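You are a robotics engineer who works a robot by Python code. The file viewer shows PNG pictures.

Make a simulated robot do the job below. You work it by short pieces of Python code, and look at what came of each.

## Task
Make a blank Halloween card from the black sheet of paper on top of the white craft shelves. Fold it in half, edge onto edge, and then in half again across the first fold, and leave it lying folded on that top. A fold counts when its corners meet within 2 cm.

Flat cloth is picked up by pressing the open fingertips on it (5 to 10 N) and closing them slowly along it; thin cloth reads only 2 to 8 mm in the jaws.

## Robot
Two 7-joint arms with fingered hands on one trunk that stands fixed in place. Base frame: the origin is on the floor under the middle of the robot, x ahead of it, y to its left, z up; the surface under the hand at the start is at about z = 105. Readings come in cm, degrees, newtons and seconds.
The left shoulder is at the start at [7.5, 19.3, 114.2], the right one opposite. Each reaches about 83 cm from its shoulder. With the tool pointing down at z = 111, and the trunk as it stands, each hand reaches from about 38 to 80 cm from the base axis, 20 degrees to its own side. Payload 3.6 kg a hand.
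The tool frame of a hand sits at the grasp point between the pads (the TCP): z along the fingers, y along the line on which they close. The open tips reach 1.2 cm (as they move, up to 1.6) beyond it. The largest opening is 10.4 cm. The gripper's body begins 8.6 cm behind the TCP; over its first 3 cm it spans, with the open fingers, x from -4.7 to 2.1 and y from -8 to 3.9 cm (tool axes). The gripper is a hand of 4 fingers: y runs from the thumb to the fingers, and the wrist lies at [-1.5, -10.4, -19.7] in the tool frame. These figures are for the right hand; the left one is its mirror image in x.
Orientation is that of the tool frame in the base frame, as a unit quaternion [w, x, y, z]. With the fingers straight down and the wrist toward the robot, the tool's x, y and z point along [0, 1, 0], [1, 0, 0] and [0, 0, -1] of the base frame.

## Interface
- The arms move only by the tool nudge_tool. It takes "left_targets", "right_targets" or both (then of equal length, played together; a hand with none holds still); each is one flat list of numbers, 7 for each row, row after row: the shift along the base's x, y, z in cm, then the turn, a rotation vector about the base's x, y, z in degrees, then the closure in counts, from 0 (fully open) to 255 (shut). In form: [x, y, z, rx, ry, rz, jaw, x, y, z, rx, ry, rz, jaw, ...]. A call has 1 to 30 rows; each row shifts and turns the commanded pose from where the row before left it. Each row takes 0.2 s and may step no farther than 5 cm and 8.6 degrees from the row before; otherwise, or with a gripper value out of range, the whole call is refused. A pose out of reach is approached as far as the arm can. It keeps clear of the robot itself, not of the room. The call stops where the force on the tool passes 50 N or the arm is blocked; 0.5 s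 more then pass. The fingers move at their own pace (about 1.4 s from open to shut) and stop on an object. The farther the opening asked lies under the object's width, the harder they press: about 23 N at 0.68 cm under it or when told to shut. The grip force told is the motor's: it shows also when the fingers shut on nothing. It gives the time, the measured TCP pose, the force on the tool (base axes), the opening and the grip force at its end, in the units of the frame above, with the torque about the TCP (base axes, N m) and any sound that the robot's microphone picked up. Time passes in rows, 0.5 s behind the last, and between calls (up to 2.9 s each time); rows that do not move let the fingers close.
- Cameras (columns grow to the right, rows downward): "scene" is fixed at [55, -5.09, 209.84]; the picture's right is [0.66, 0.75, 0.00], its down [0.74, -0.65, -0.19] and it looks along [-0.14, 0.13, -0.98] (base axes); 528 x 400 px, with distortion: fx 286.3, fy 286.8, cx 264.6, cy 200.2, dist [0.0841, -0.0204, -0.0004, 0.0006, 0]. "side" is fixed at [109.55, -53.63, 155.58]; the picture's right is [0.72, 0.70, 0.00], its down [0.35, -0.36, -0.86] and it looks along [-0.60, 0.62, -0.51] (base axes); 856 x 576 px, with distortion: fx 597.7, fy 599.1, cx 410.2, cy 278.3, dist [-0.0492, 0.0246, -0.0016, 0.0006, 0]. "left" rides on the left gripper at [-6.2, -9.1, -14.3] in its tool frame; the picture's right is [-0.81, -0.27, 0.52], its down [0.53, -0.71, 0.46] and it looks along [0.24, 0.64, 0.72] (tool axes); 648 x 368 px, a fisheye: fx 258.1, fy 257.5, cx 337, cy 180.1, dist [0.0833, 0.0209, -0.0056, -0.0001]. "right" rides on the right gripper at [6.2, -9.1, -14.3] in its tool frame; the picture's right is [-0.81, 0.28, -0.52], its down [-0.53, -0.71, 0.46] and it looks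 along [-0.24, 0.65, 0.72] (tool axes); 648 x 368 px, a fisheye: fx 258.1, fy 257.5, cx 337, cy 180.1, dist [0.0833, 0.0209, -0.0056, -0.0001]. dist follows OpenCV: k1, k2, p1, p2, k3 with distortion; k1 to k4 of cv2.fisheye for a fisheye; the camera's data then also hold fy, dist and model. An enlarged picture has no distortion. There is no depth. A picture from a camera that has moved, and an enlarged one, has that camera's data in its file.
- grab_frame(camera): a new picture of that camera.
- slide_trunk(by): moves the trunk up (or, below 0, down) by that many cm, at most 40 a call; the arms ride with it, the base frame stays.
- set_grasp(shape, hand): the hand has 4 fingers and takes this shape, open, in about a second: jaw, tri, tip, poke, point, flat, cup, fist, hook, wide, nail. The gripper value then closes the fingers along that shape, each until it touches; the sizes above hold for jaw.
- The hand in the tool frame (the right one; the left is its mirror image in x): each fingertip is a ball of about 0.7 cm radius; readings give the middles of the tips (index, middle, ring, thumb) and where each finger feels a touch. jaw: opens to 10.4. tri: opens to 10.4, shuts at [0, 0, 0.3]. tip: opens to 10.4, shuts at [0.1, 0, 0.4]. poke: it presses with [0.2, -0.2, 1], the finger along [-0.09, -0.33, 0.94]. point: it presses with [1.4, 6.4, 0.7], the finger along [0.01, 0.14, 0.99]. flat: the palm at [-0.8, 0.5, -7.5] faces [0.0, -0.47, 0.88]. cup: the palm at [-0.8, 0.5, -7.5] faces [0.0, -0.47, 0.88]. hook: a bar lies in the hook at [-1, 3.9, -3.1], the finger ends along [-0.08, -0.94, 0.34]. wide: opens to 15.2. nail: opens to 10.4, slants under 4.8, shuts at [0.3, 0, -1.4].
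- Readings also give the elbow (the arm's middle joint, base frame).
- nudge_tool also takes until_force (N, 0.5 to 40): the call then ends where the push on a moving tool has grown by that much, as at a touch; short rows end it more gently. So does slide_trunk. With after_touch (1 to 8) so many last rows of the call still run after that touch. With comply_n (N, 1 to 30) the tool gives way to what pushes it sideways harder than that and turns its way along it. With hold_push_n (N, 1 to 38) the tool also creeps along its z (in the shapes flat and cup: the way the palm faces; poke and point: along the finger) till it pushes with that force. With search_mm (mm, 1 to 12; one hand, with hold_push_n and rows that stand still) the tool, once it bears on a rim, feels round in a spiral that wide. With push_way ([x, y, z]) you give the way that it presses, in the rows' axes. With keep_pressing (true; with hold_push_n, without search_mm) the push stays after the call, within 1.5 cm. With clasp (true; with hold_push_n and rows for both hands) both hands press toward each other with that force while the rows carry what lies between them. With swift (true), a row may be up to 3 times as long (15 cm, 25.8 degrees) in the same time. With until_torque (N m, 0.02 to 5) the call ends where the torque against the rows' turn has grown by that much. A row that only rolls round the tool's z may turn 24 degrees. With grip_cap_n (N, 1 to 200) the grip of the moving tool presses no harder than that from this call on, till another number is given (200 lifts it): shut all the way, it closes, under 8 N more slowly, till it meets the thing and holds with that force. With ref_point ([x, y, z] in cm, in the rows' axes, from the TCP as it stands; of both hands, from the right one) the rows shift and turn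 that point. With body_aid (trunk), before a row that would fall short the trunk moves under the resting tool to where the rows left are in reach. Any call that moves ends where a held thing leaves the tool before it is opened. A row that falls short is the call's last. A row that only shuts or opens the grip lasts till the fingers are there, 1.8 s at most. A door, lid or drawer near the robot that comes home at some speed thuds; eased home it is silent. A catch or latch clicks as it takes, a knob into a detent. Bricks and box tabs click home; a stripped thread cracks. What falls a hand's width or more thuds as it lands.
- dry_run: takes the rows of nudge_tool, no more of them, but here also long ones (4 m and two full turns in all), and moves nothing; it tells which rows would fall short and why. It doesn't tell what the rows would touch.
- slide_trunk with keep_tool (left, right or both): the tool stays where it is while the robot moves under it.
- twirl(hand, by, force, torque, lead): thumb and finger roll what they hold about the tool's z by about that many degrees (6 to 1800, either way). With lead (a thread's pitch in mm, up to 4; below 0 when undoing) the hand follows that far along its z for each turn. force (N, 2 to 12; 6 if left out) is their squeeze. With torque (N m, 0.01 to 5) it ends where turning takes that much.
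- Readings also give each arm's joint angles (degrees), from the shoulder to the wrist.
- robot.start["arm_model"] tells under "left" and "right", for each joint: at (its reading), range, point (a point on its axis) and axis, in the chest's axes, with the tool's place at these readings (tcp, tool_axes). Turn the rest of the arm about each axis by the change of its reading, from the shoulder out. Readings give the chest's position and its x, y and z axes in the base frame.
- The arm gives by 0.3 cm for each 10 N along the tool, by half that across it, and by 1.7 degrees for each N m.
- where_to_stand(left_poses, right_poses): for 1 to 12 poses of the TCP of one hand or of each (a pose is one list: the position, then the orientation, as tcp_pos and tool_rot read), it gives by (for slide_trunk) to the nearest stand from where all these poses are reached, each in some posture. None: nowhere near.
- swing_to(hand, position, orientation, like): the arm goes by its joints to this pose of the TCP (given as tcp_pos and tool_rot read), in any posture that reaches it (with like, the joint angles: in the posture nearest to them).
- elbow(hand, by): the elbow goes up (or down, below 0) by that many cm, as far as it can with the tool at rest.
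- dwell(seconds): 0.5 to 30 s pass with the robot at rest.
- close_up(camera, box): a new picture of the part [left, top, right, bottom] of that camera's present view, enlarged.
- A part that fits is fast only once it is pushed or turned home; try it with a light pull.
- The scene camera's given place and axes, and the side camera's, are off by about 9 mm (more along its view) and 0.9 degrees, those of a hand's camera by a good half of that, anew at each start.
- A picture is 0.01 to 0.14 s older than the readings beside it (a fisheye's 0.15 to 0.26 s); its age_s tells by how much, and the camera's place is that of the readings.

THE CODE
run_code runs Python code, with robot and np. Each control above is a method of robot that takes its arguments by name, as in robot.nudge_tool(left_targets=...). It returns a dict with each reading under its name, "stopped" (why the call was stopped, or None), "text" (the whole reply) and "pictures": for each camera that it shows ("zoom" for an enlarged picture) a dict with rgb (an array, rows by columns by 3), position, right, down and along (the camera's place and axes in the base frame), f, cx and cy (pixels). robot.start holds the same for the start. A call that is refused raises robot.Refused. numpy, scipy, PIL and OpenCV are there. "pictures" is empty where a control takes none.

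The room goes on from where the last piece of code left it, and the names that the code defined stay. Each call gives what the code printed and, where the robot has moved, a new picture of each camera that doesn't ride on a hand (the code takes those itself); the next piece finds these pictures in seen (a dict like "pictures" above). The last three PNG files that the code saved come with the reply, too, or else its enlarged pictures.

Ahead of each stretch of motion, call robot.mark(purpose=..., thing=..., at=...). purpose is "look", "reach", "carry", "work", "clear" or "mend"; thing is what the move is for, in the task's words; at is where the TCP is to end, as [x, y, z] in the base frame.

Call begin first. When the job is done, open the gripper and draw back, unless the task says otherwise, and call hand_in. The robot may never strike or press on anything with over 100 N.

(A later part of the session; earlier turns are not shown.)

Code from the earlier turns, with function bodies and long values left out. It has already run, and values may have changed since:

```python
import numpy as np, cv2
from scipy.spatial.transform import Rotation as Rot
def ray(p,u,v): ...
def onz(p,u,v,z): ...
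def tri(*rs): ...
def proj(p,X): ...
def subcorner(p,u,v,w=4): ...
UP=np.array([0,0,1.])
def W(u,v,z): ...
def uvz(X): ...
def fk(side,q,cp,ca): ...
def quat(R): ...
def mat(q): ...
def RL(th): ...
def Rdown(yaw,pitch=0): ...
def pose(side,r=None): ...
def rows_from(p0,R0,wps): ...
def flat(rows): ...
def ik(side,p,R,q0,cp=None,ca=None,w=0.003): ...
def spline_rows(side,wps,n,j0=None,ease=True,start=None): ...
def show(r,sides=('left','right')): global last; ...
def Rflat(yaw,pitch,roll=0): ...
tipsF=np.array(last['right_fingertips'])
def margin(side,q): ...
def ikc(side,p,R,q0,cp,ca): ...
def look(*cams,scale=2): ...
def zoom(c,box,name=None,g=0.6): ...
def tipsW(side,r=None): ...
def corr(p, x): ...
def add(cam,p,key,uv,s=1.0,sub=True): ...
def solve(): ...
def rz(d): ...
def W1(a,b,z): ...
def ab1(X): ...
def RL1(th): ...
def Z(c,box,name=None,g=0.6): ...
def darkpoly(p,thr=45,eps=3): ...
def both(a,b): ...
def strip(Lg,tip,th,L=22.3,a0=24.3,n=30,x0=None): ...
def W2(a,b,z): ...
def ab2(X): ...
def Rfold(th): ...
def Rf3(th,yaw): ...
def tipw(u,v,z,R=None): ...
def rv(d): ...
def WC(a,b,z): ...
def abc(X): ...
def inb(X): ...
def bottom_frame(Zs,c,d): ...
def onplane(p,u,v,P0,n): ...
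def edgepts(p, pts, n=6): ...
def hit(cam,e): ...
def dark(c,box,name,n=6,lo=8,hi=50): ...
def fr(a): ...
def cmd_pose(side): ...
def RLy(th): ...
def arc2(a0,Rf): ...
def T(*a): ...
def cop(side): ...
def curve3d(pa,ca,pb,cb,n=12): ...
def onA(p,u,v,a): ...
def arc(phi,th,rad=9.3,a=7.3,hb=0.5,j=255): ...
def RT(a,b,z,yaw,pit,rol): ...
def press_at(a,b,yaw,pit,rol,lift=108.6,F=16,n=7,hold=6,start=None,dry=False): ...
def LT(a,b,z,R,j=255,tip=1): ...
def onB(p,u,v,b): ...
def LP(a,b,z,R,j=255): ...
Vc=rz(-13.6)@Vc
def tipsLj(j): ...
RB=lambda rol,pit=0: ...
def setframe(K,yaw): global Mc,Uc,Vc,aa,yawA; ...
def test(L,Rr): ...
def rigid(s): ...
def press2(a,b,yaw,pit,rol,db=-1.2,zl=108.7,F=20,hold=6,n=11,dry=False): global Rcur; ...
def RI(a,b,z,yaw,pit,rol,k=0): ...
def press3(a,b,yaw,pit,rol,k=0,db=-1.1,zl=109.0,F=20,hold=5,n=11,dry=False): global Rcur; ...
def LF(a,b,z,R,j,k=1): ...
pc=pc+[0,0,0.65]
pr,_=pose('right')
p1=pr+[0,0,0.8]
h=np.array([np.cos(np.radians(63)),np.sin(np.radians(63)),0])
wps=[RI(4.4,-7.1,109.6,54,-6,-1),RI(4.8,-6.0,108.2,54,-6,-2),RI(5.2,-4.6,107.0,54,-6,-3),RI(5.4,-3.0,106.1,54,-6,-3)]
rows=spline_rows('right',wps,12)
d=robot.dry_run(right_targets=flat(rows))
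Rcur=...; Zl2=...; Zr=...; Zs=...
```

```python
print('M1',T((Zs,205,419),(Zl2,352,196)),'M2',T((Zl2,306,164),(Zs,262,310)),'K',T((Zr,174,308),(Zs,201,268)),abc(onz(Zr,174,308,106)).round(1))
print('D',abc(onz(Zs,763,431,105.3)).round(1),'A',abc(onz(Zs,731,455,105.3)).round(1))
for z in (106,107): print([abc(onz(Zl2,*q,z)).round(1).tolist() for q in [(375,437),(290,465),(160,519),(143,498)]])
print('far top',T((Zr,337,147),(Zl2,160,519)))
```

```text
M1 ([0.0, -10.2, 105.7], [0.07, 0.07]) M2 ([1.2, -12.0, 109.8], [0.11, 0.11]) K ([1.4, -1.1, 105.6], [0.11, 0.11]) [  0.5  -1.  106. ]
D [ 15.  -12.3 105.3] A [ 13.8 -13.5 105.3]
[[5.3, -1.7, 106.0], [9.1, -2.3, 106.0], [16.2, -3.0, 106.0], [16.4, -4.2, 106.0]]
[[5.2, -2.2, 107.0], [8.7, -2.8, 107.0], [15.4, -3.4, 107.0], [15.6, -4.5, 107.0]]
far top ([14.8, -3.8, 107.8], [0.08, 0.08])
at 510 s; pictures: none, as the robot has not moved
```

```python
setframe(WC(1.6,1.15,0),44)
pr,_=pose('right');print(abc(pr+Rcur@tipsF[0]),abc(tipsW('right')).round(1).tolist())
wps=[RI(4.2,-3.2,106.8,54,-6,-4),RI(3.9,-2.65,106.5,54,-6,-6),RI(3.8,-2.3,104.9,54,-6,-8)]
rows=spline_rows('right',wps,9,start=(RI(4.45,-3.6,106.1,54,-6,-3)[0]*0+pr,Rcur))
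d=robot.dry_run(right_targets=flat(rows));print(d['text'][:300])
if d['text'].startswith('every'):
    robot.mark(purpose='work',thing='black sheet: crease of the second fold',at=wps[-1][0].round(1).tolist())
    r=robot.nudge_tool(right_targets=flat(rows));Rcur=wps[-1][1];print(r['right_contact_force'])
    r=robot.nudge_tool(right_targets=[0,0,0,0,0,0,0]*5,hold_push_n=22,push_way=[0,0,-1],keep_pressing=True);show(r)
    print(abc(tipsW('right')).round(1).tolist(),abc(cop('right')).round(1),abc(tipsW('left')).round(1).tolist())
    Zl2=Z('left',[230,70,560,368],'Zl2',0.35)
    Zs=Z('side',[385,195,515,280],'Zs',0.4)
    Zr=Z('right',[270,60,490,230],'Zr',0.4)
```

```text
[  4.61  -3.72 106.09] [[4.9, -4.1, 106.5], [6.2, -6.0, 106.2], [5.8, -8.3, 106.6], [0.3, -1.6, 108.1]]
every row is in reach
right fingertips at the last pose, as now bent (base frame): [[42.6, 23.7, 105.1], [44.8, 23.3, 105.0], [46.0, 21.4, 105.6], [37.4, 22.2, 106.4]]
[2.5, -1.3, 6.8]
t 513.7 stopped None
left tcp uvz [ 22.39  13.93 105.91] F [-0.7, 1.7, 19.6] T [0.1, 0.03, -0.05] gap 0.02 grip 8.6 q [-24.4, 142.3, 60.1, 82.9, 118.1, -82.3, -5.4] elbow [ -4.72  10.49 127.67]
   tips [[22.01, 13.4, 105.79], [22.14, 15.07, 105.74], [22.31, 16.78, 105.86], [21.0, 14.01, 106.11]]
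right tcp uvz [ 16.02   0.59 101.62] F [1.5, -4.3, 19.3] T [1.61, -0.9, -0.47] gap 0.01 grip 0.1 q [127.7, 11.1, -85.3, 124.2, -125.6, 74.7, -116.2] elbow [ 41.54 -27.04 118.19]
   tips [[13.49, 9.62, 105.72], [15.75, 10.88, 105.82], [17.95, 9.92, 106.15], [10.9, 4.87, 106.68]]
  | left_mean force: [-0.98, 1.13, 19.69]
  | left_still pressing with: 20
  | left_touch: [-, [1.25, 1.82, -0.01], -, -]
  | right_mean force: [1.72, -3.83, 14.88]
  | right_still pressing with: 22
  | right joints allow a turn about the tool's z of: [100.0, -30.0]
  | chest position: [5.64, -0.03, 114.88]
[[3.9, -2.3, 105.7], [5.3, -4.5, 105.8], [4.5, -6.7, 106.1], [-0.9, 0.0, 106.7]] [  3.9  -3.3 105. ] [[8.2, -10.6, 105.8], [9.9, -10.6, 105.7], [11.6, -10.7, 105.9], [8.8, -9.5, 106.1]]
at 514 s; pictures: scene, side, Zl2.png, Zs.png, Zr.png
```

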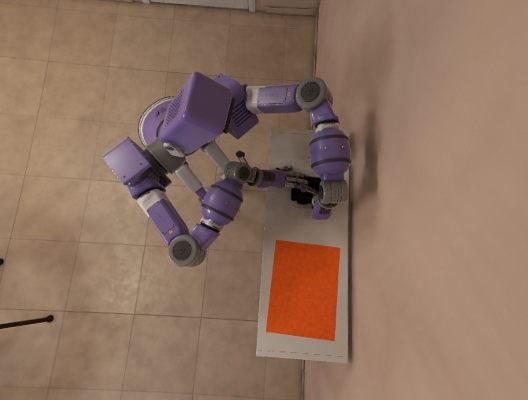

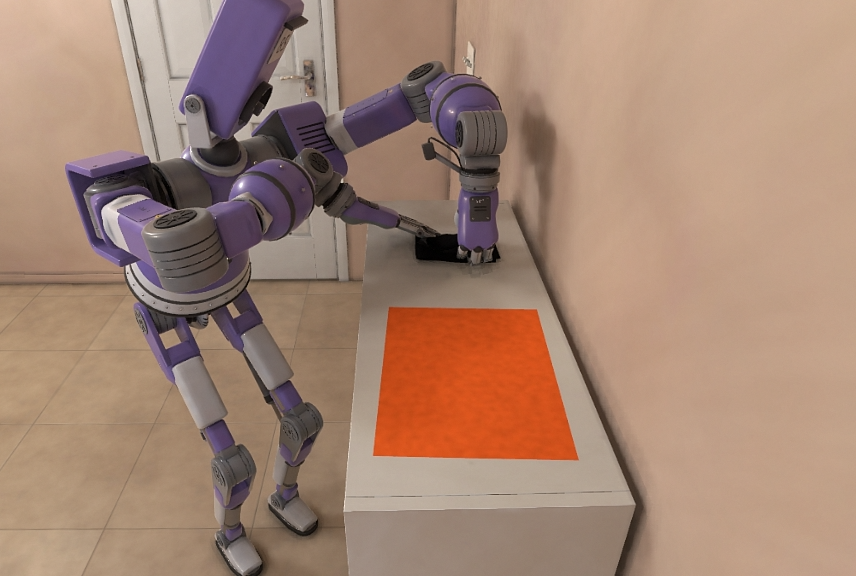

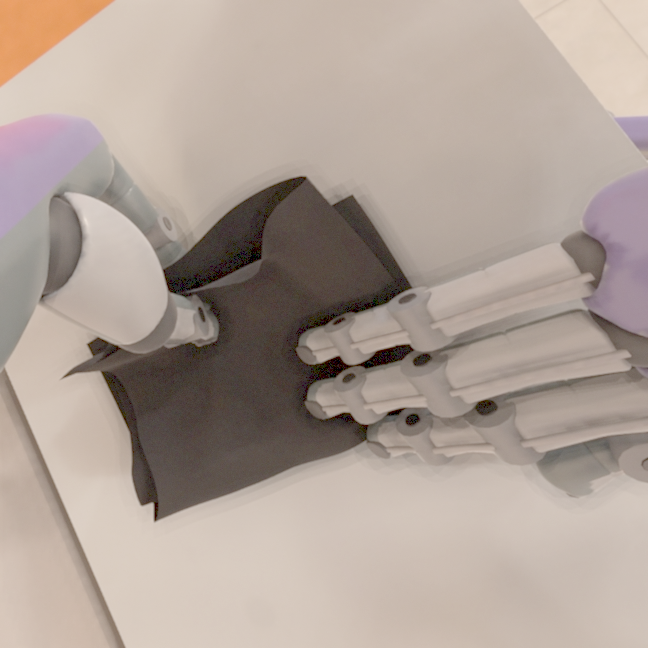

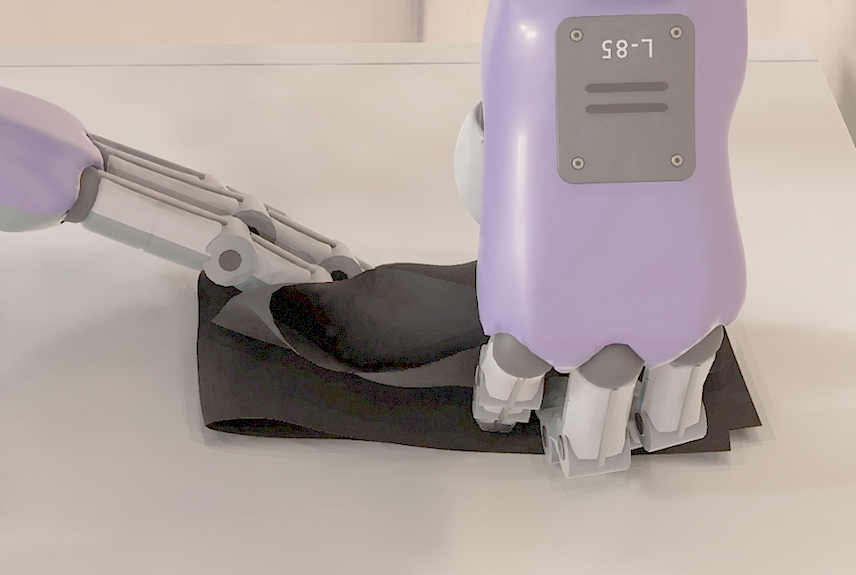

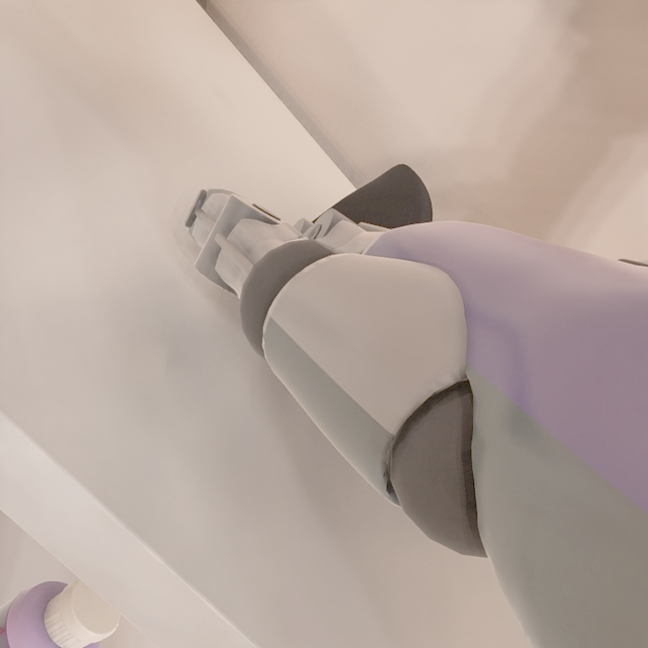

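```python
print('M1',T((Zs,206,425),(Zl2,353,196)),'M2',T((Zl2,305,177),(Zs,272,300)))
print('D',abc(onz(Zs,763,425,105.3)).round(1),'A',abc(onz(Zs,731,451,105.3)).round(1))
for z in (105.6,106.6): print([abc(onz(Zl2,*q,z)).round(1).tolist() for q in [(365,443),(290,468),(220,497),(157,521),(141,504)]])
print('far top',T((Zr,403,163),(Zl2,157,521)),onA(Zs,200,272,0.1).round(1))
Zl4=Z('left',[385,215,485,315],'Zl4',0.3)
```

```text
M1 ([0.0, -11.4, 105.5], [0.07, 0.07]) M2 ([1.7, -12.6, 109.9], [0.1, 0.1])
D [ 15.2 -11.1 105.3] A [ 14.1 -12.5 105.3]
[[4.7, -2.0, 105.6], [8.1, -2.0, 105.6], [11.9, -1.8, 105.6], [15.6, -1.7, 105.6], [16.1, -2.7, 105.6]]
[[4.6, -2.5, 106.6], [7.8, -2.5, 106.6], [11.4, -2.4, 106.6], [14.9, -2.3, 106.6], [15.3, -3.2, 106.6]]
far top ([13.1, -3.6, 108.9], [0.11, 0.11]) [  0.1  -2.  105.4]
at 514 s; pictures: Zl4.png
```

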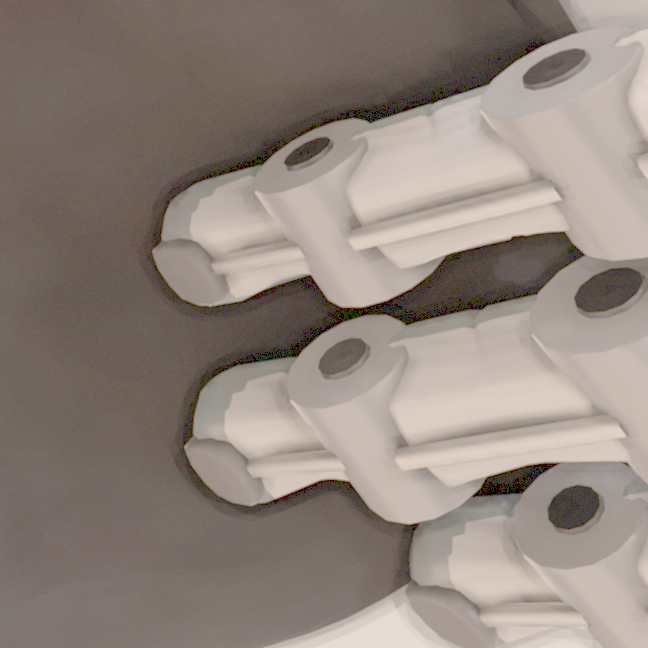

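```python
def hop(a,b,yaw,pit,rol,zm=107.4,db=-0.7,k=1,F=22,hold=5,n=9,dry=False):
    global Rcur
    pc,_=cmd_pose('right');pc=pc+[0,0,0.65];pr,_=pose('right')
    cur=abc(tipsW('right')[k])
    wps=[(pr+[0,0,1.5],Rcur,0),RI(0.45*cur[0]+0.55*a,0.45*cur[1]+0.55*(b+db),zm,yaw,pit,rol,k),RI(a,b+db*0.7,zm-0.3,yaw,pit,rol,k),RI(a,b,104.9,yaw,pit,rol,k)]
    rows=spline_rows('right',wps,n,start=(pc,Rcur))
    d=robot.dry_run(right_targets=flat(rows));print(d['text'].split('\n')[0][:300])
    if dry or not d['text'].startswith('every row'): return False
    robot.mark(purpose='work',thing='black sheet: crease of the second fold',at=wps[-1][0].round(1).tolist())
    r=robot.nudge_tool(right_targets=flat(rows));Rcur=wps[-1][1]
    print('F',r['right_contact_force'],r['stopped'])
    r=robot.nudge_tool(right_targets=[0,0,0,0,0,0,0]*hold,hold_push_n=F,push_way=[0,0,-1],keep_pressing=True);show(r)
    print(abc(tipsW('right')).round(1).tolist(),abc(cop('right')).round(1))
    return True
hop(7.4,-2.55,49,-8,-2)
Zl2=Z('left',[230,70,560,368],'Zl2',0.35)
Zs=Z('side',[385,195,515,280],'Zs',0.4)
Zr=Z('right',[270,60,490,260],'Zr',0.4)
```

```text
every row is in reach
F [-0.5, 0.8, 3.2] None
t 517.7 stopped None
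left tcp uvz [ 22.38  13.93 105.91] F [0.0, -0.2, 19.1] T [0.07, 0.07, -0.02] gap 0.02 grip 7.6 q [-24.5, 142.4, 60.1, 82.8, 118.2, -82.3, -5.4] elbow [ -4.55  10.46 127.99]
   tips [[22.0, 13.4, 105.79], [22.03, 15.0, 105.69], [22.29, 16.78, 105.85], [20.98, 14.01, 106.11]]
right tcp uvz [ 13.36   2.89 101.07] F [-1.9, -1.2, 16.8] T [1.17, -1.3, 0.03] gap 0.01 grip 0.0 q [125.7, 6.4, -85.8, 120.6, -129.1, 74.1, -109.2] elbow [ 40.   -24.81 117.1 ]
   tips [[11.79, 11.83, 105.51], [14.0, 13.1, 105.67], [16.18, 12.17, 105.62], [9.01, 7.3, 106.7]]
  | left_mean force: [0.15, 0.76, 18.78]
  | left_still pressing with: 20
  | right_mean force: [-2.22, -1.13, 12.69]
  | right_still pressing with: 22
  | right_touch: [[1.18, 9.53, -2.0], -, -, -]
  | right joints allow a turn about the tool's z of: [80.0, -40.0]
  | chest position: [5.64, -0.14, 114.92]
[[6.0, -0.5, 105.5], [7.4, -2.6, 105.7], [6.6, -4.8, 105.6], [1.4, 2.1, 106.7]] [  7.1  -2.8 105. ]
at 518 s; pictures: scene, side, Zl2.png, Zs.png, Zr.png
```

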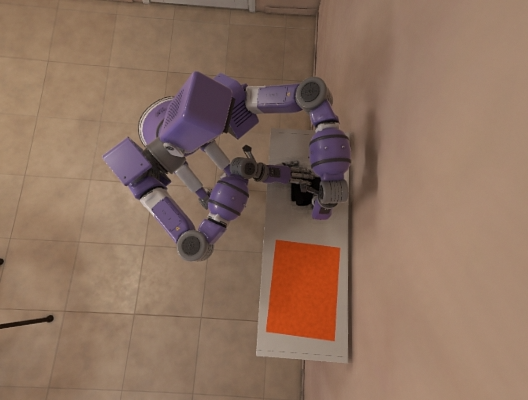

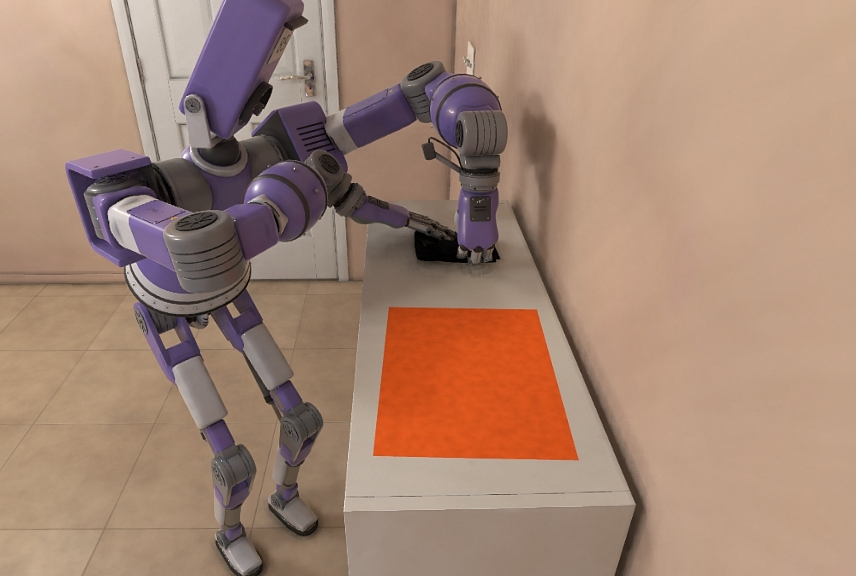

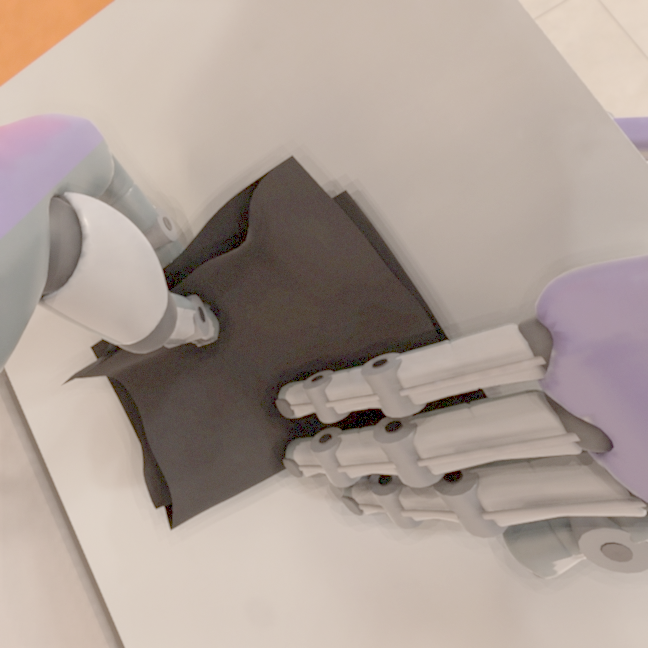

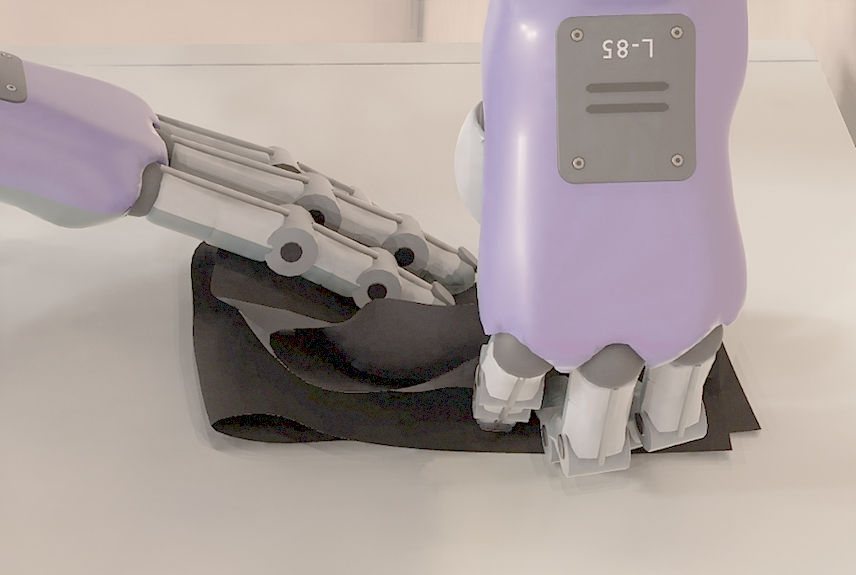

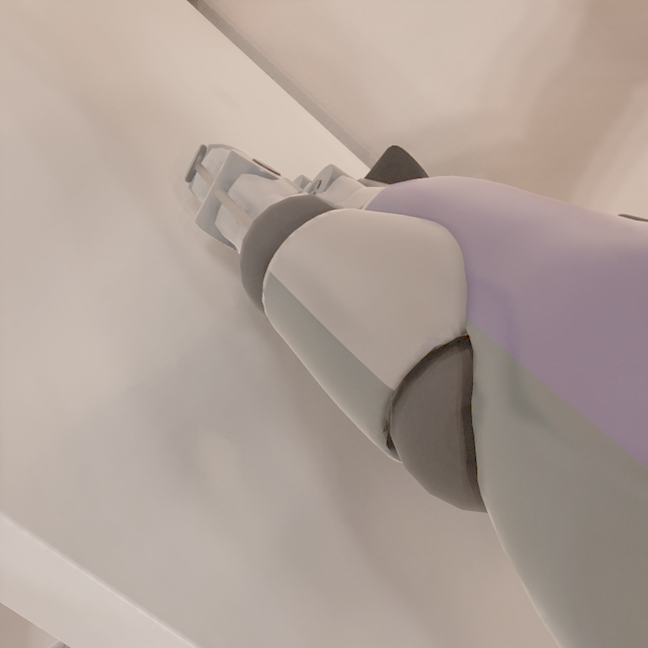

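```python
for z in (105.6,106.6): print([abc(onz(Zl2,*q,z)).round(1).tolist() for q in [(285,470),(225,500),(172,529),(156,509)]])
print('far top',T((Zr,393,145),(Zl2,172,529)),'D',abc(onz(Zs,762,428,105.3)).round(1),'M1',T((Zs,212,426),(Zl2,345,190)))
hop(10.7,-2.45,47,-9,-2)
Zl2=Z('left',[230,70,560,368],'Zl2',0.35)
Zs=Z('side',[385,195,515,280],'Zs',0.4)
```

```text
[[8.4, -2.0, 105.6], [11.7, -1.6, 105.6], [15.0, -1.2, 105.6], [15.4, -2.3, 105.6]]
[[8.1, -2.5, 106.6], [11.2, -2.2, 106.6], [14.3, -1.7, 106.6], [14.6, -2.8, 106.6]]
far top ([13.0, -2.8, 108.3], [0.06, 0.06]) D [ 15.1 -11.3 105.3] M1 ([0.2, -11.7, 105.7], [0.07, 0.07])
every row is in reach
F [-1.5, -2.3, 3.0] None
t 521.6 stopped None
left tcp uvz [ 22.33  14.05 105.9 ] F [2.8, 1.6, 19.9] T [0.09, -0.04, -0.15] gap 0.02 grip 7.8 q [-24.4, 142.2, 60.1, 83.1, 118.0, -82.1, -5.5] elbow [ -4.52  10.12 127.68]
   tips [[22.1, 13.38, 105.81], [22.14, 15.17, 105.78], [22.26, 16.9, 105.86], [20.94, 14.14, 106.1]]
right tcp uvz [ 12.89   6.47 100.88] F [-0.3, 0.0, 18.6] T [1.16, -1.36, 0.03] gap 0.01 grip 0.0 q [125.8, 1.7, -87.0, 112.9, -130.8, 72.9, -109.3] elbow [ 38.37 -23.02 117.01]
   tips [[11.58, 15.27, 105.49], [13.76, 16.57, 105.51], [16.06, 15.51, 105.67], [8.68, 10.95, 106.56]]
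  | left_mean force: [1.89, 1.58, 19.32]
  | left_still pressing with: 20
  | left_touch: [-, [1.2, 1.87, 0.0], -, -]
  | right_mean force: [-1.22, -2.06, 12.98]
  | right_still pressing with: 22
  | right_touch: [[1.14, 9.66, -2.06], [-1.01, 10.8, -1.62], -, -]
  | right joints allow a turn about the tool's z of: [70.0, -40.0]
  | chest position: [5.62, -0.09, 114.91]
[[9.5, -0.1, 105.5], [10.9, -2.2, 105.5], [10.0, -4.5, 105.7], [5.0, 2.6, 106.6]] [ 10.3  -2.4 105. ]
at 522 s; pictures: scene, side, Zl2.png, Zs.png
```

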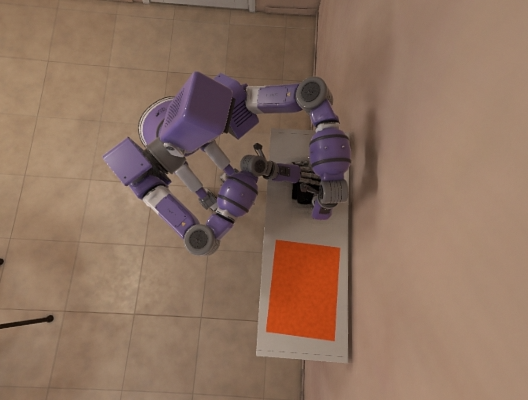

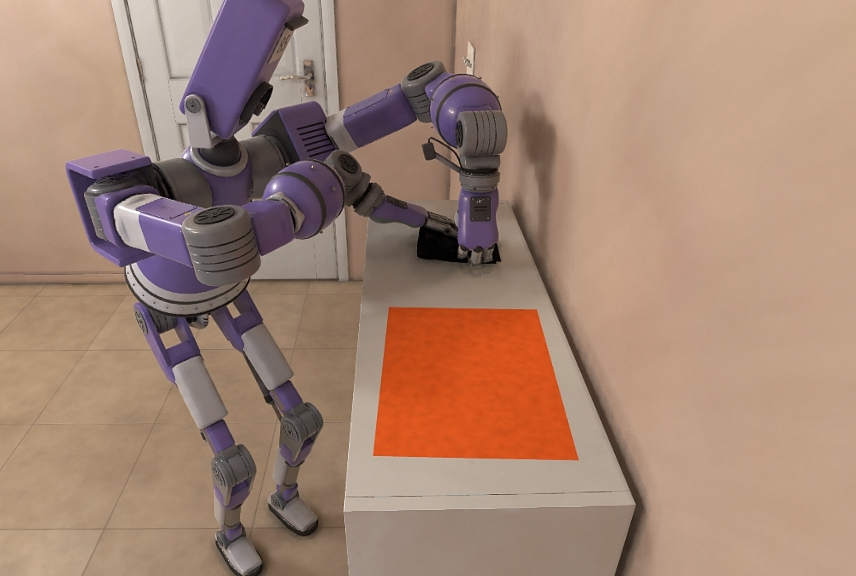

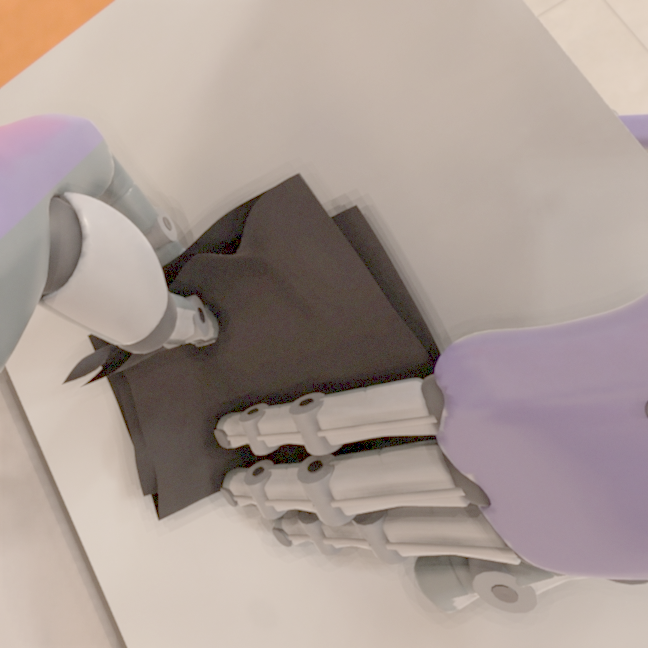

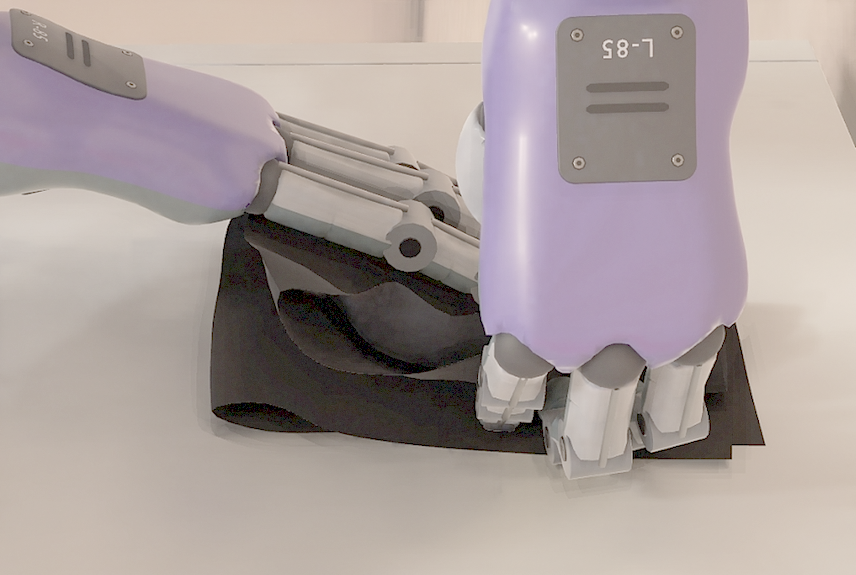

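```python
for z in (105.6,106.6): print([abc(onz(Zl2,*q,z)).round(1).tolist() for q in [(222,490),(159,520),(143,496)]])
print('D',abc(onz(Zs,765,444,105.3)).round(1),'A',abc(onz(Zs,732,459,105.3)).round(1),'M1',T((Zs,211,411),(Zl2,357,205)))
hop(13.6,-3.1,45,-10,-1,zm=107.5,db=-0.6)
Zl2=Z('left',[230,70,560,368],'Zl2',0.35)
Zs=Z('side',[385,195,515,280],'Zs',0.4)
```

```text
[[11.8, -2.2, 105.6], [15.6, -1.8, 105.6], [15.9, -3.1, 105.6]]
[[11.2, -2.7, 106.6], [14.9, -2.4, 106.6], [15.1, -3.6, 106.6]]
D [ 15.1 -12.2 105.3] A [ 14.1 -13.  105.3] M1 ([0.2, -11.0, 105.7], [0.06, 0.06])
every row is in reach
F [0.6, -0.9, 3.6] None
t 525.4 stopped None
left tcp uvz [ 22.33  14.04 105.9 ] F [3.0, 2.2, 20.4] T [0.11, 0.02, -0.03] gap 0.02 grip 7.4 q [-24.4, 142.2, 60.1, 83.0, 118.0, -82.2, -5.3] elbow [ -4.53  10.14 128.24]
   tips [[22.11, 13.37, 105.81], [22.05, 15.15, 105.88], [22.25, 16.89, 105.85], [20.94, 14.12, 106.1]]
right tcp uvz [ 13.35   9.18 100.79] F [1.9, -0.7, 17.8] T [1.06, -1.3, -0.15] gap 0.0 grip 0.1 q [125.0, -0.5, -87.5, 107.0, -132.1, 70.9, -109.2] elbow [ 37.52 -22.08 116.4 ]
   tips [[12.48, 18.05, 105.48], [14.87, 19.15, 105.68], [16.98, 17.99, 105.72], [9.46, 13.71, 106.66]]
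  | left_mean force: [2.23, 1.42, 19.64]
  | left_still pressing with: 20
  | left_touch: [-, [1.1, 1.65, -0.03], -, -]
  | right_mean force: [0.57, -1.41, 13.89]
  | right_still pressing with: 22
  | right_touch: [[1.21, 9.63, -1.89], -, -, -]
  | right joints allow a turn about the tool's z of: [60.0, -40.0]
  | chest position: [5.62, -0.1, 114.91]
[[12.3, -0.8, 105.5], [13.5, -3.1, 105.7], [12.5, -5.3, 105.7], [7.8, 2.0, 106.7]] [ 13.1  -3.4 105. ]
at 525 s; pictures: scene, side, Zl2.png, Zs.png
```

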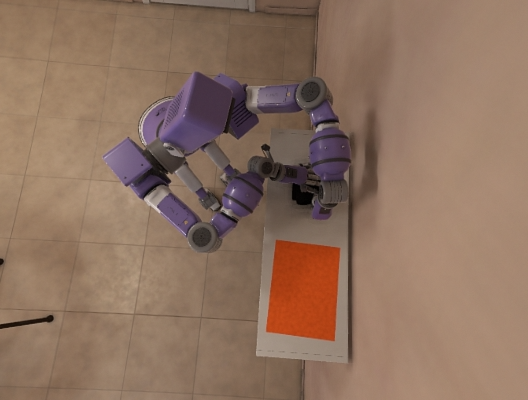

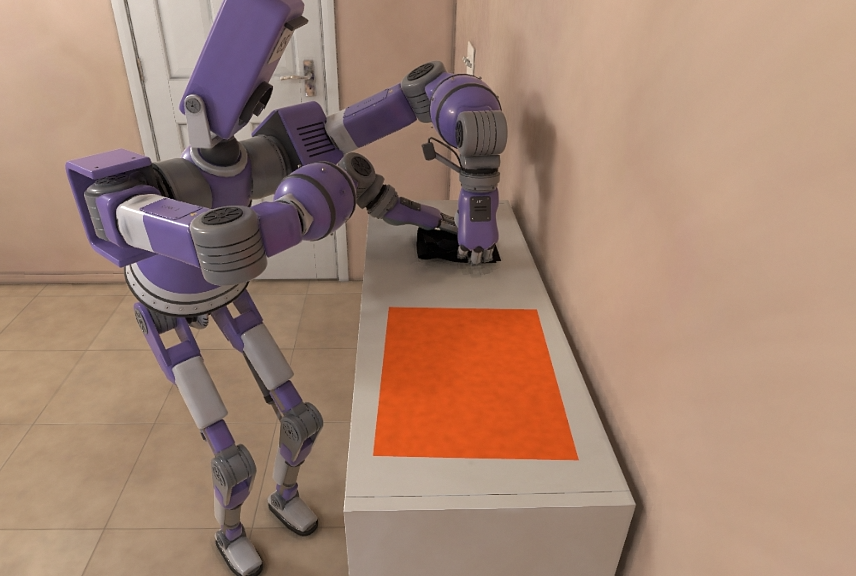

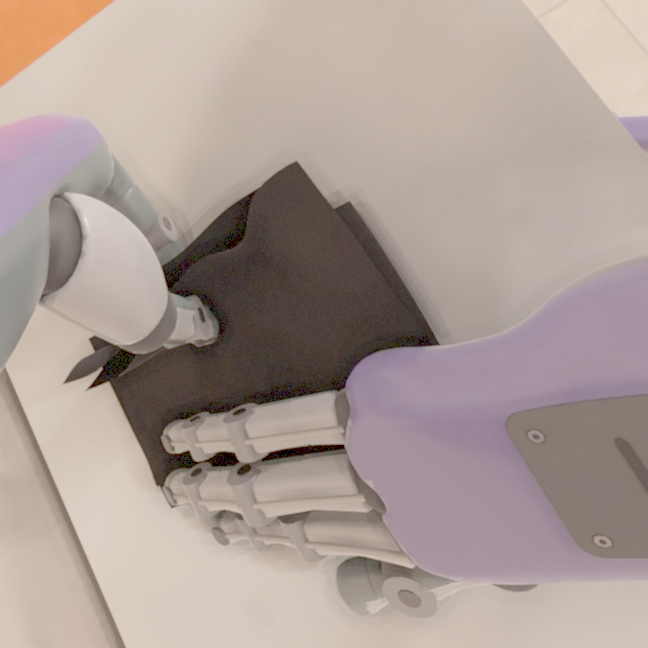

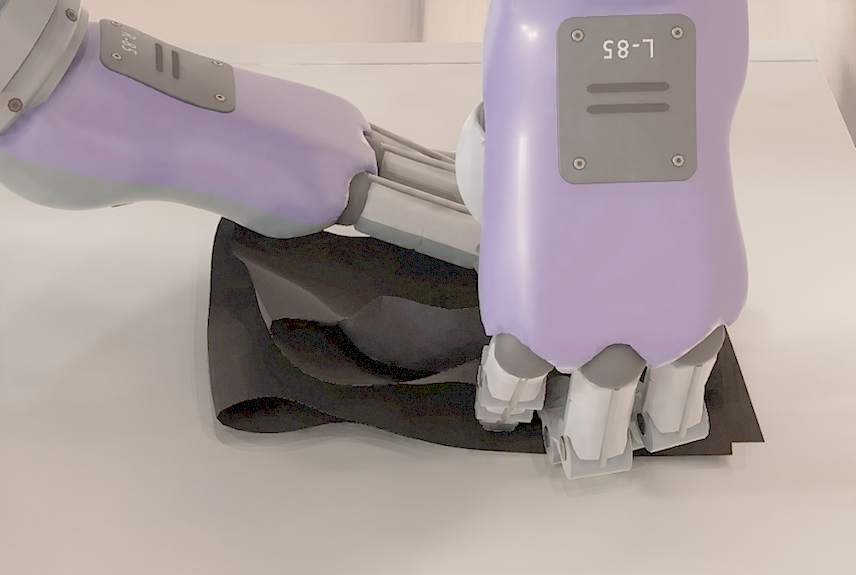

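```python
print('M1',T((Zs,217,415),(Zl2,350,201)),'M2',T((Zl2,297,162),(Zs,272,326)),'D',abc(onz(Zs,765,441,105.3)).round(1))
print([onA(Zs,*q,0.5).round(1).tolist() for q in [(208,330),(212,260),(222,217)]],[onB(Zs,222,217,b).round(1).tolist() for b in (-2.5,-3.5,-4.5)])
pc,_=cmd_pose('right');pc=pc+[0,0,0.65];pr,_=pose('right')
wps=[(pr+[0,0,2.2],Rcur,0),RI(8.5,-2.6,110.0,48,-7,-2),RI(2.8,-5.0,110.4,54,-4,-3),RI(2.1,-5.0,108.7,54,-4,-4),RI(1.9,-3.7,107.3,54,-4,-5),RI(1.7,-2.8,106.6,54,-4,-6)]
rows=spline_rows('right',wps,19,start=(pc,Rcur))
d=robot.dry_run(right_targets=flat(rows));print(d['text'][:300])
if d['text'].startswith('every'):
    robot.mark(purpose='work',thing='black sheet: crease of the second fold',at=RI(1.6,-2.1,105.6,54,-4,-8)[0].round(1).tolist())
    r=robot.nudge_tool(right_targets=flat(rows));Rcur=wps[-1][1];show(r,('right',))
    print(abc(tipsW('right')).round(1).tolist())
    Zl2=Z('left',[230,70,560,368],'Zl2',0.35)
    Zs=Z('side',[385,195,515,280],'Zs',0.4)
    Zr=Z('right',[270,60,490,230],'Zr',0.4)
```

```text
M1 ([0.3, -11.3, 105.8], [0.09, 0.09]) M2 ([1.7, -13.3, 109.5], [0.11, 0.11]) D [ 15.1 -12.  105.3]
[[0.5, 6.0, 99.5], [0.5, 0.7, 104.5], [0.5, -11.5, 111.7]] [[0.7, -2.5, 107.4], [0.7, -3.5, 107.9], [0.7, -4.5, 108.4]]
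every row is in reach
right fingertips at the last pose, as now bent (base frame): [[41.3, 21.7, 106.8], [43.9, 21.4, 106.9], [44.9, 19.3, 107.4], [36.4, 20.0, 108.4]]
t 529.7 stopped None
right tcp uvz [ 16.3   -1.87 103.73] F [0.6, 0.0, 0.3] T [0.04, -0.05, 0.0] gap 9.58 grip 0.1 q [130.2, 13.3, -80.3, 124.5, -113.5, 77.3, -120.4] elbow [ 42.31 -28.41 119.77]
   tips [[13.77, 7.22, 106.84], [15.93, 8.7, 106.65], [18.21, 7.89, 107.18], [11.22, 2.85, 108.43]]
  | left_still pressing with: 20
  | left_touch: [-, [1.16, 1.83, 0.07], -, -]
  | right joints allow a turn about the tool's z of: [160.0, -30.0]
  | chest position: [5.67, -0.05, 114.9]
[[1.6, -2.7, 106.8], [3.2, -4.8, 106.6], [2.5, -7.1, 107.2], [-3.0, -0.4, 108.4]]
at 530 s; pictures: scene, side, Zl2.png, Zs.png, Zr.png
```

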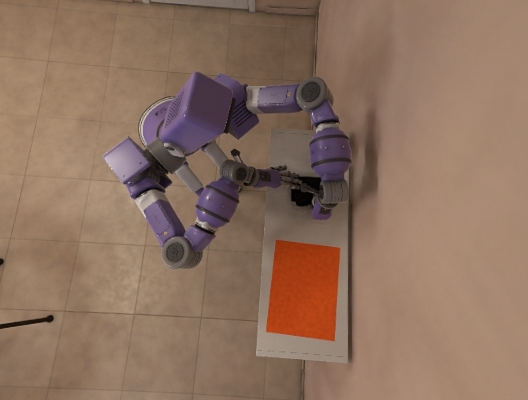

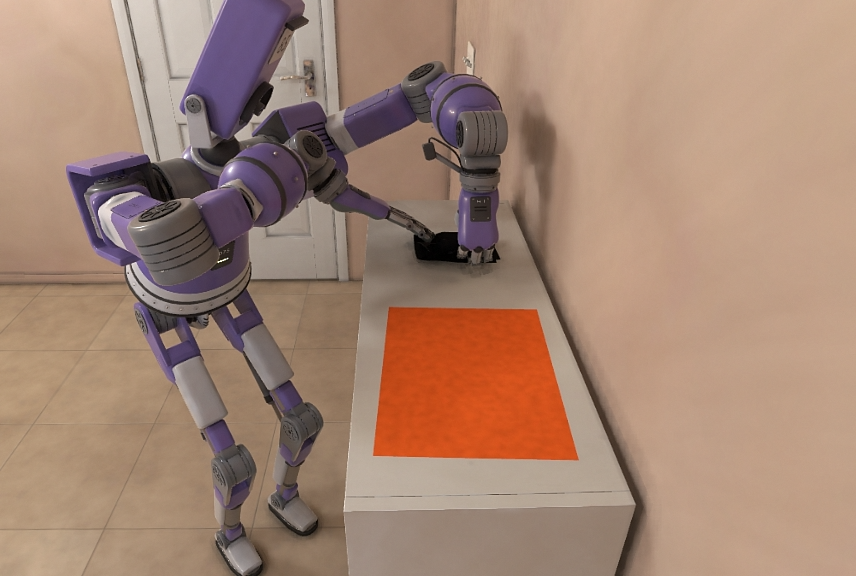

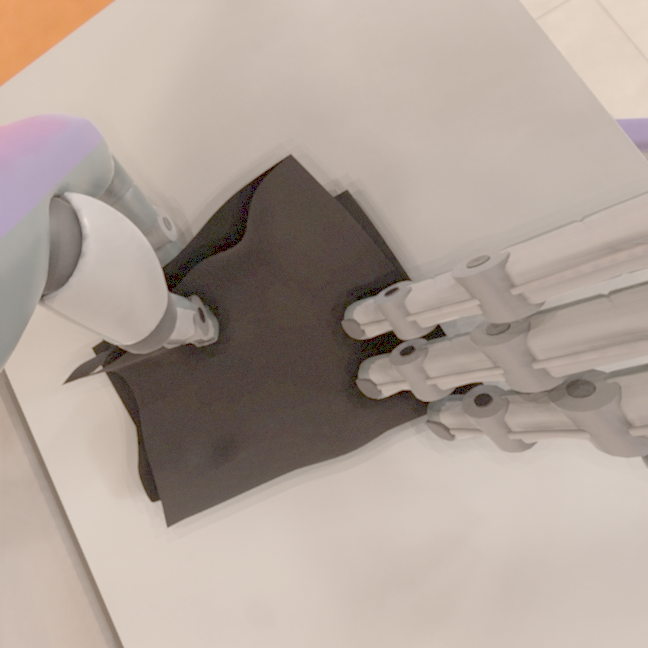

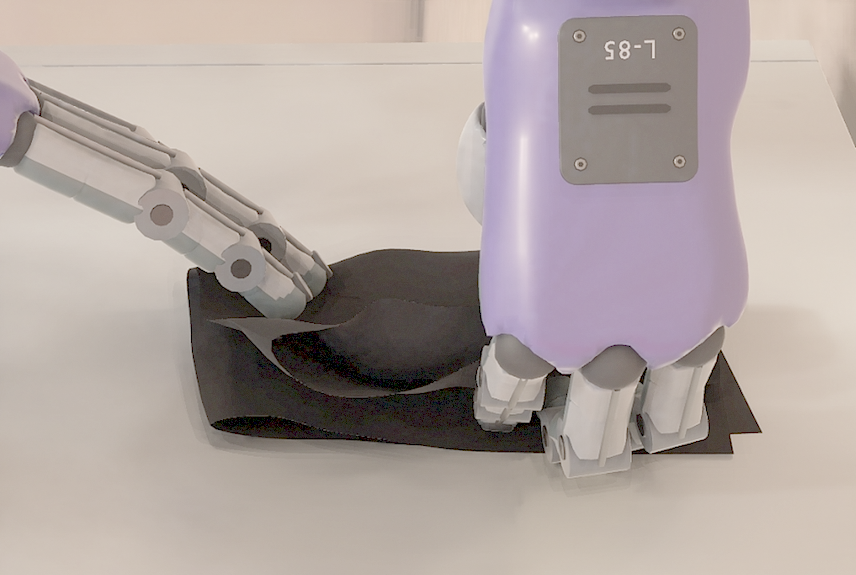

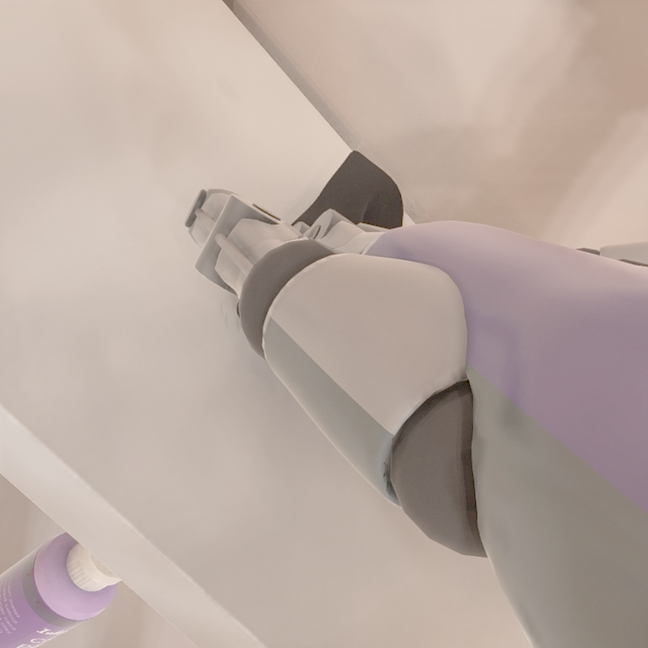

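```python
rows=spline_rows('right',[RI(1.5,-2.7,104.95,54,-4,-8)],4)
r=robot.nudge_tool(right_targets=flat(rows));Rcur=Rflat(54,-4,-8)
r=robot.nudge_tool(right_targets=[0,0,0,0,0,0,0]*5,hold_push_n=20,push_way=[0,0,-1],keep_pressing=True);show(r)
print(abc(tipsW('right')).round(1).tolist(),abc(cop('right')).round(1))
Zl2=Z('left',[230,70,560,368],'Zl2',0.35)
Zs=Z('side',[385,195,515,280],'Zs',0.4)
```

```text
t 532.6 stopped None
left tcp uvz [ 22.4   13.93 105.96] F [1.6, 0.1, 19.1] T [0.06, 0.05, -0.05] gap 0.02 grip 7.7 q [-24.4, 142.2, 60.1, 83.0, 118.1, -82.2, -5.4] elbow [ -4.76  10.47 127.78]
   tips [[22.17, 13.26, 105.87], [22.12, 15.05, 105.94], [22.31, 16.78, 105.91], [21.01, 14.02, 106.16]]
right tcp uvz [ 16.44  -1.63 102.13] F [-2.9, -4.1, 17.1] T [1.45, -1.04, -0.18] gap 0.0 grip 0.0 q [128.6, 13.1, -83.4, 127.2, -120.9, 77.0, -117.8] elbow [ 42.15 -27.95 118.49]
   tips [[13.63, 7.5, 105.88], [15.89, 8.84, 105.72], [18.16, 8.1, 106.14], [11.17, 2.79, 106.91]]
  | left_mean force: [1.31, 0.29, 19.53]
  | left_still pressing with: 20
  | left_touch: [-, [1.23, 1.67, 0.02], -, -]
  | right_mean force: [-1.57, -3.23, 13.12]
  | right_still pressing with: 20
  | right joints allow a turn about the tool's z of: [120.0, -30.0]
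  | chest position: [5.6, -0.14, 114.9]
[[1.8, -2.6, 105.9], [3.3, -4.7, 105.7], [2.7, -7.0, 106.1], [-3.0, -0.4, 106.9]] [  2.3  -4.2 105. ]
at 533 s; pictures: scene, side, Zl2.png, Zs.png
```

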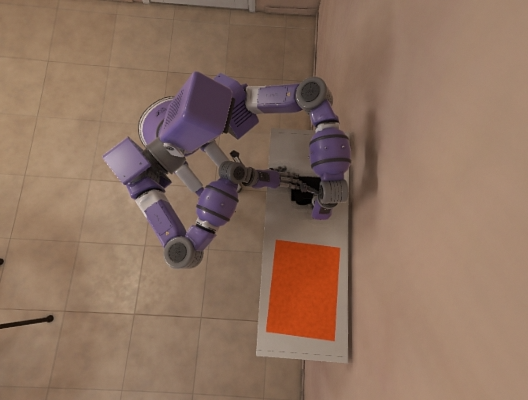

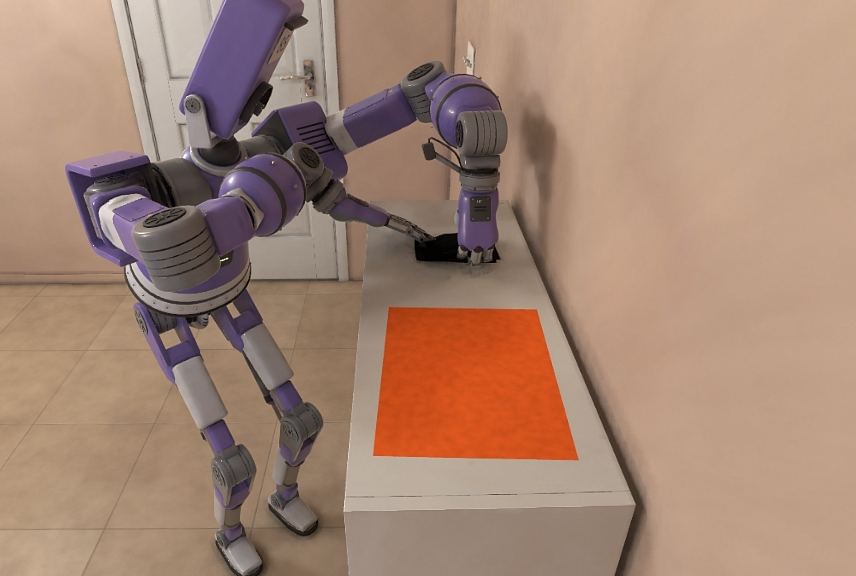

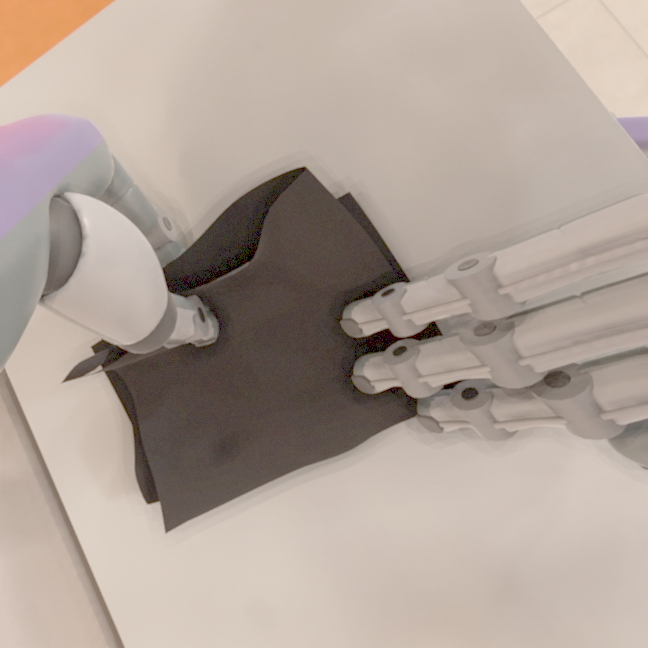

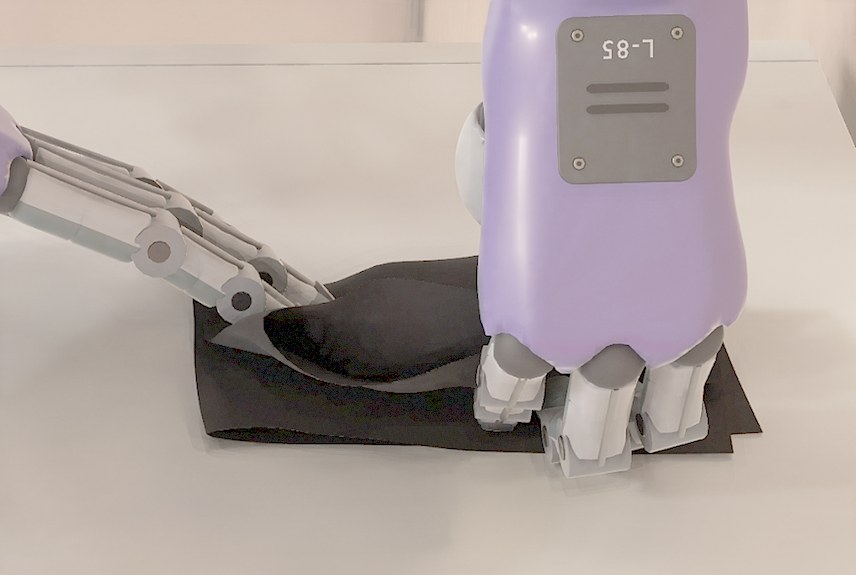

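```python
pL,RLc=pose('left');y=RLc[:,1]
ax=Rot.from_matrix(RLy(121)@RLy(122).T).as_rotvec(degrees=True)
rows=[[0,0,0.6,0,0,0,255],list(-0.45*y+0.4*UP)+[0,0,0,233],list(-0.45*y+0.1*UP)+[0,0,0,211],list(-0.45*y)+[0,0,0,189],list(-0.4*y-0.3*Vc)+[0,0,0,170]]
for s,z,t in [(0.9,0.1,1),(1.3,0.2,2),(1.5,0.5,3),(1.5,0.9,4),(1.3,1.3,4),(0.9,1.4,3),(0.4,1.0,2)]: rows.append(list(-s*Vc+z*UP)+list(t*ax)+[170])
d=robot.dry_run(left_targets=flat(rows));print(d['text'][:400])
if d['text'].startswith('every'):
    robot.mark(purpose='clear',thing='black sheet: let go of the flap',at=(pL+np.array(rows)[:,:3].sum(0)).round(1).tolist())
    r=robot.nudge_tool(left_targets=flat(rows));show(r)
    print(abc(tipsW('left')).round(1).tolist())
    Zl2=Z('left',[230,100,560,368],'Zl2',0.35)
    Zs=Z('side',[385,195,515,280],'Zs',0.4)
    Zr=Z('right',[280,60,480,200],'Zr',0.4)
```

```text
every row is in reach
left fingertips at the last pose, as now bent (base frame): [[55.9, 15.9, 112.3], [57.1, 17.1, 112.3], [58.4, 18.2, 112.3], [55.6, 17.2, 112.3]]
t 535.8 stopped None
left tcp uvz [ 28.69  13.53 112.62] F [0.1, 1.4, -1.0] T [-0.01, 0.0, -0.01] gap 3.59 grip 0.1 q [-22.3, 142.3, 66.8, 78.1, 121.7, -73.6, -6.8] elbow [ -4.91   9.89 129.24]
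   tips [[30.91, 12.9, 111.68], [30.87, 14.64, 111.61], [31.14, 16.29, 111.95], [26.13, 13.59, 112.86]]
right tcp uvz [ 16.42  -1.47 102.21] F [0.6, -1.0, 20.7] T [1.71, -1.18, -0.08] gap 9.6 grip 0.1 q [128.4, 13.2, -83.3, 127.4, -121.7, 76.7, -117.6] elbow [ 42.19 -28.16 118.58]
   tips [[13.73, 7.5, 105.78], [15.9, 8.72, 105.73], [18.16, 8.0, 106.33], [11.18, 2.9, 107.06]]
  | right_still pressing with: 20
  | left joints allow a turn about the tool's z of: [30.0, -60.0]
  | chest position: [5.67, -0.12, 115.06]
[[8.2, -19.5, 111.7], [10.0, -19.4, 111.6], [11.6, -19.5, 111.9], [8.6, -14.7, 112.9]]
at 536 s; pictures: scene, side, Zl2.png, Zs.png, Zr.png
```

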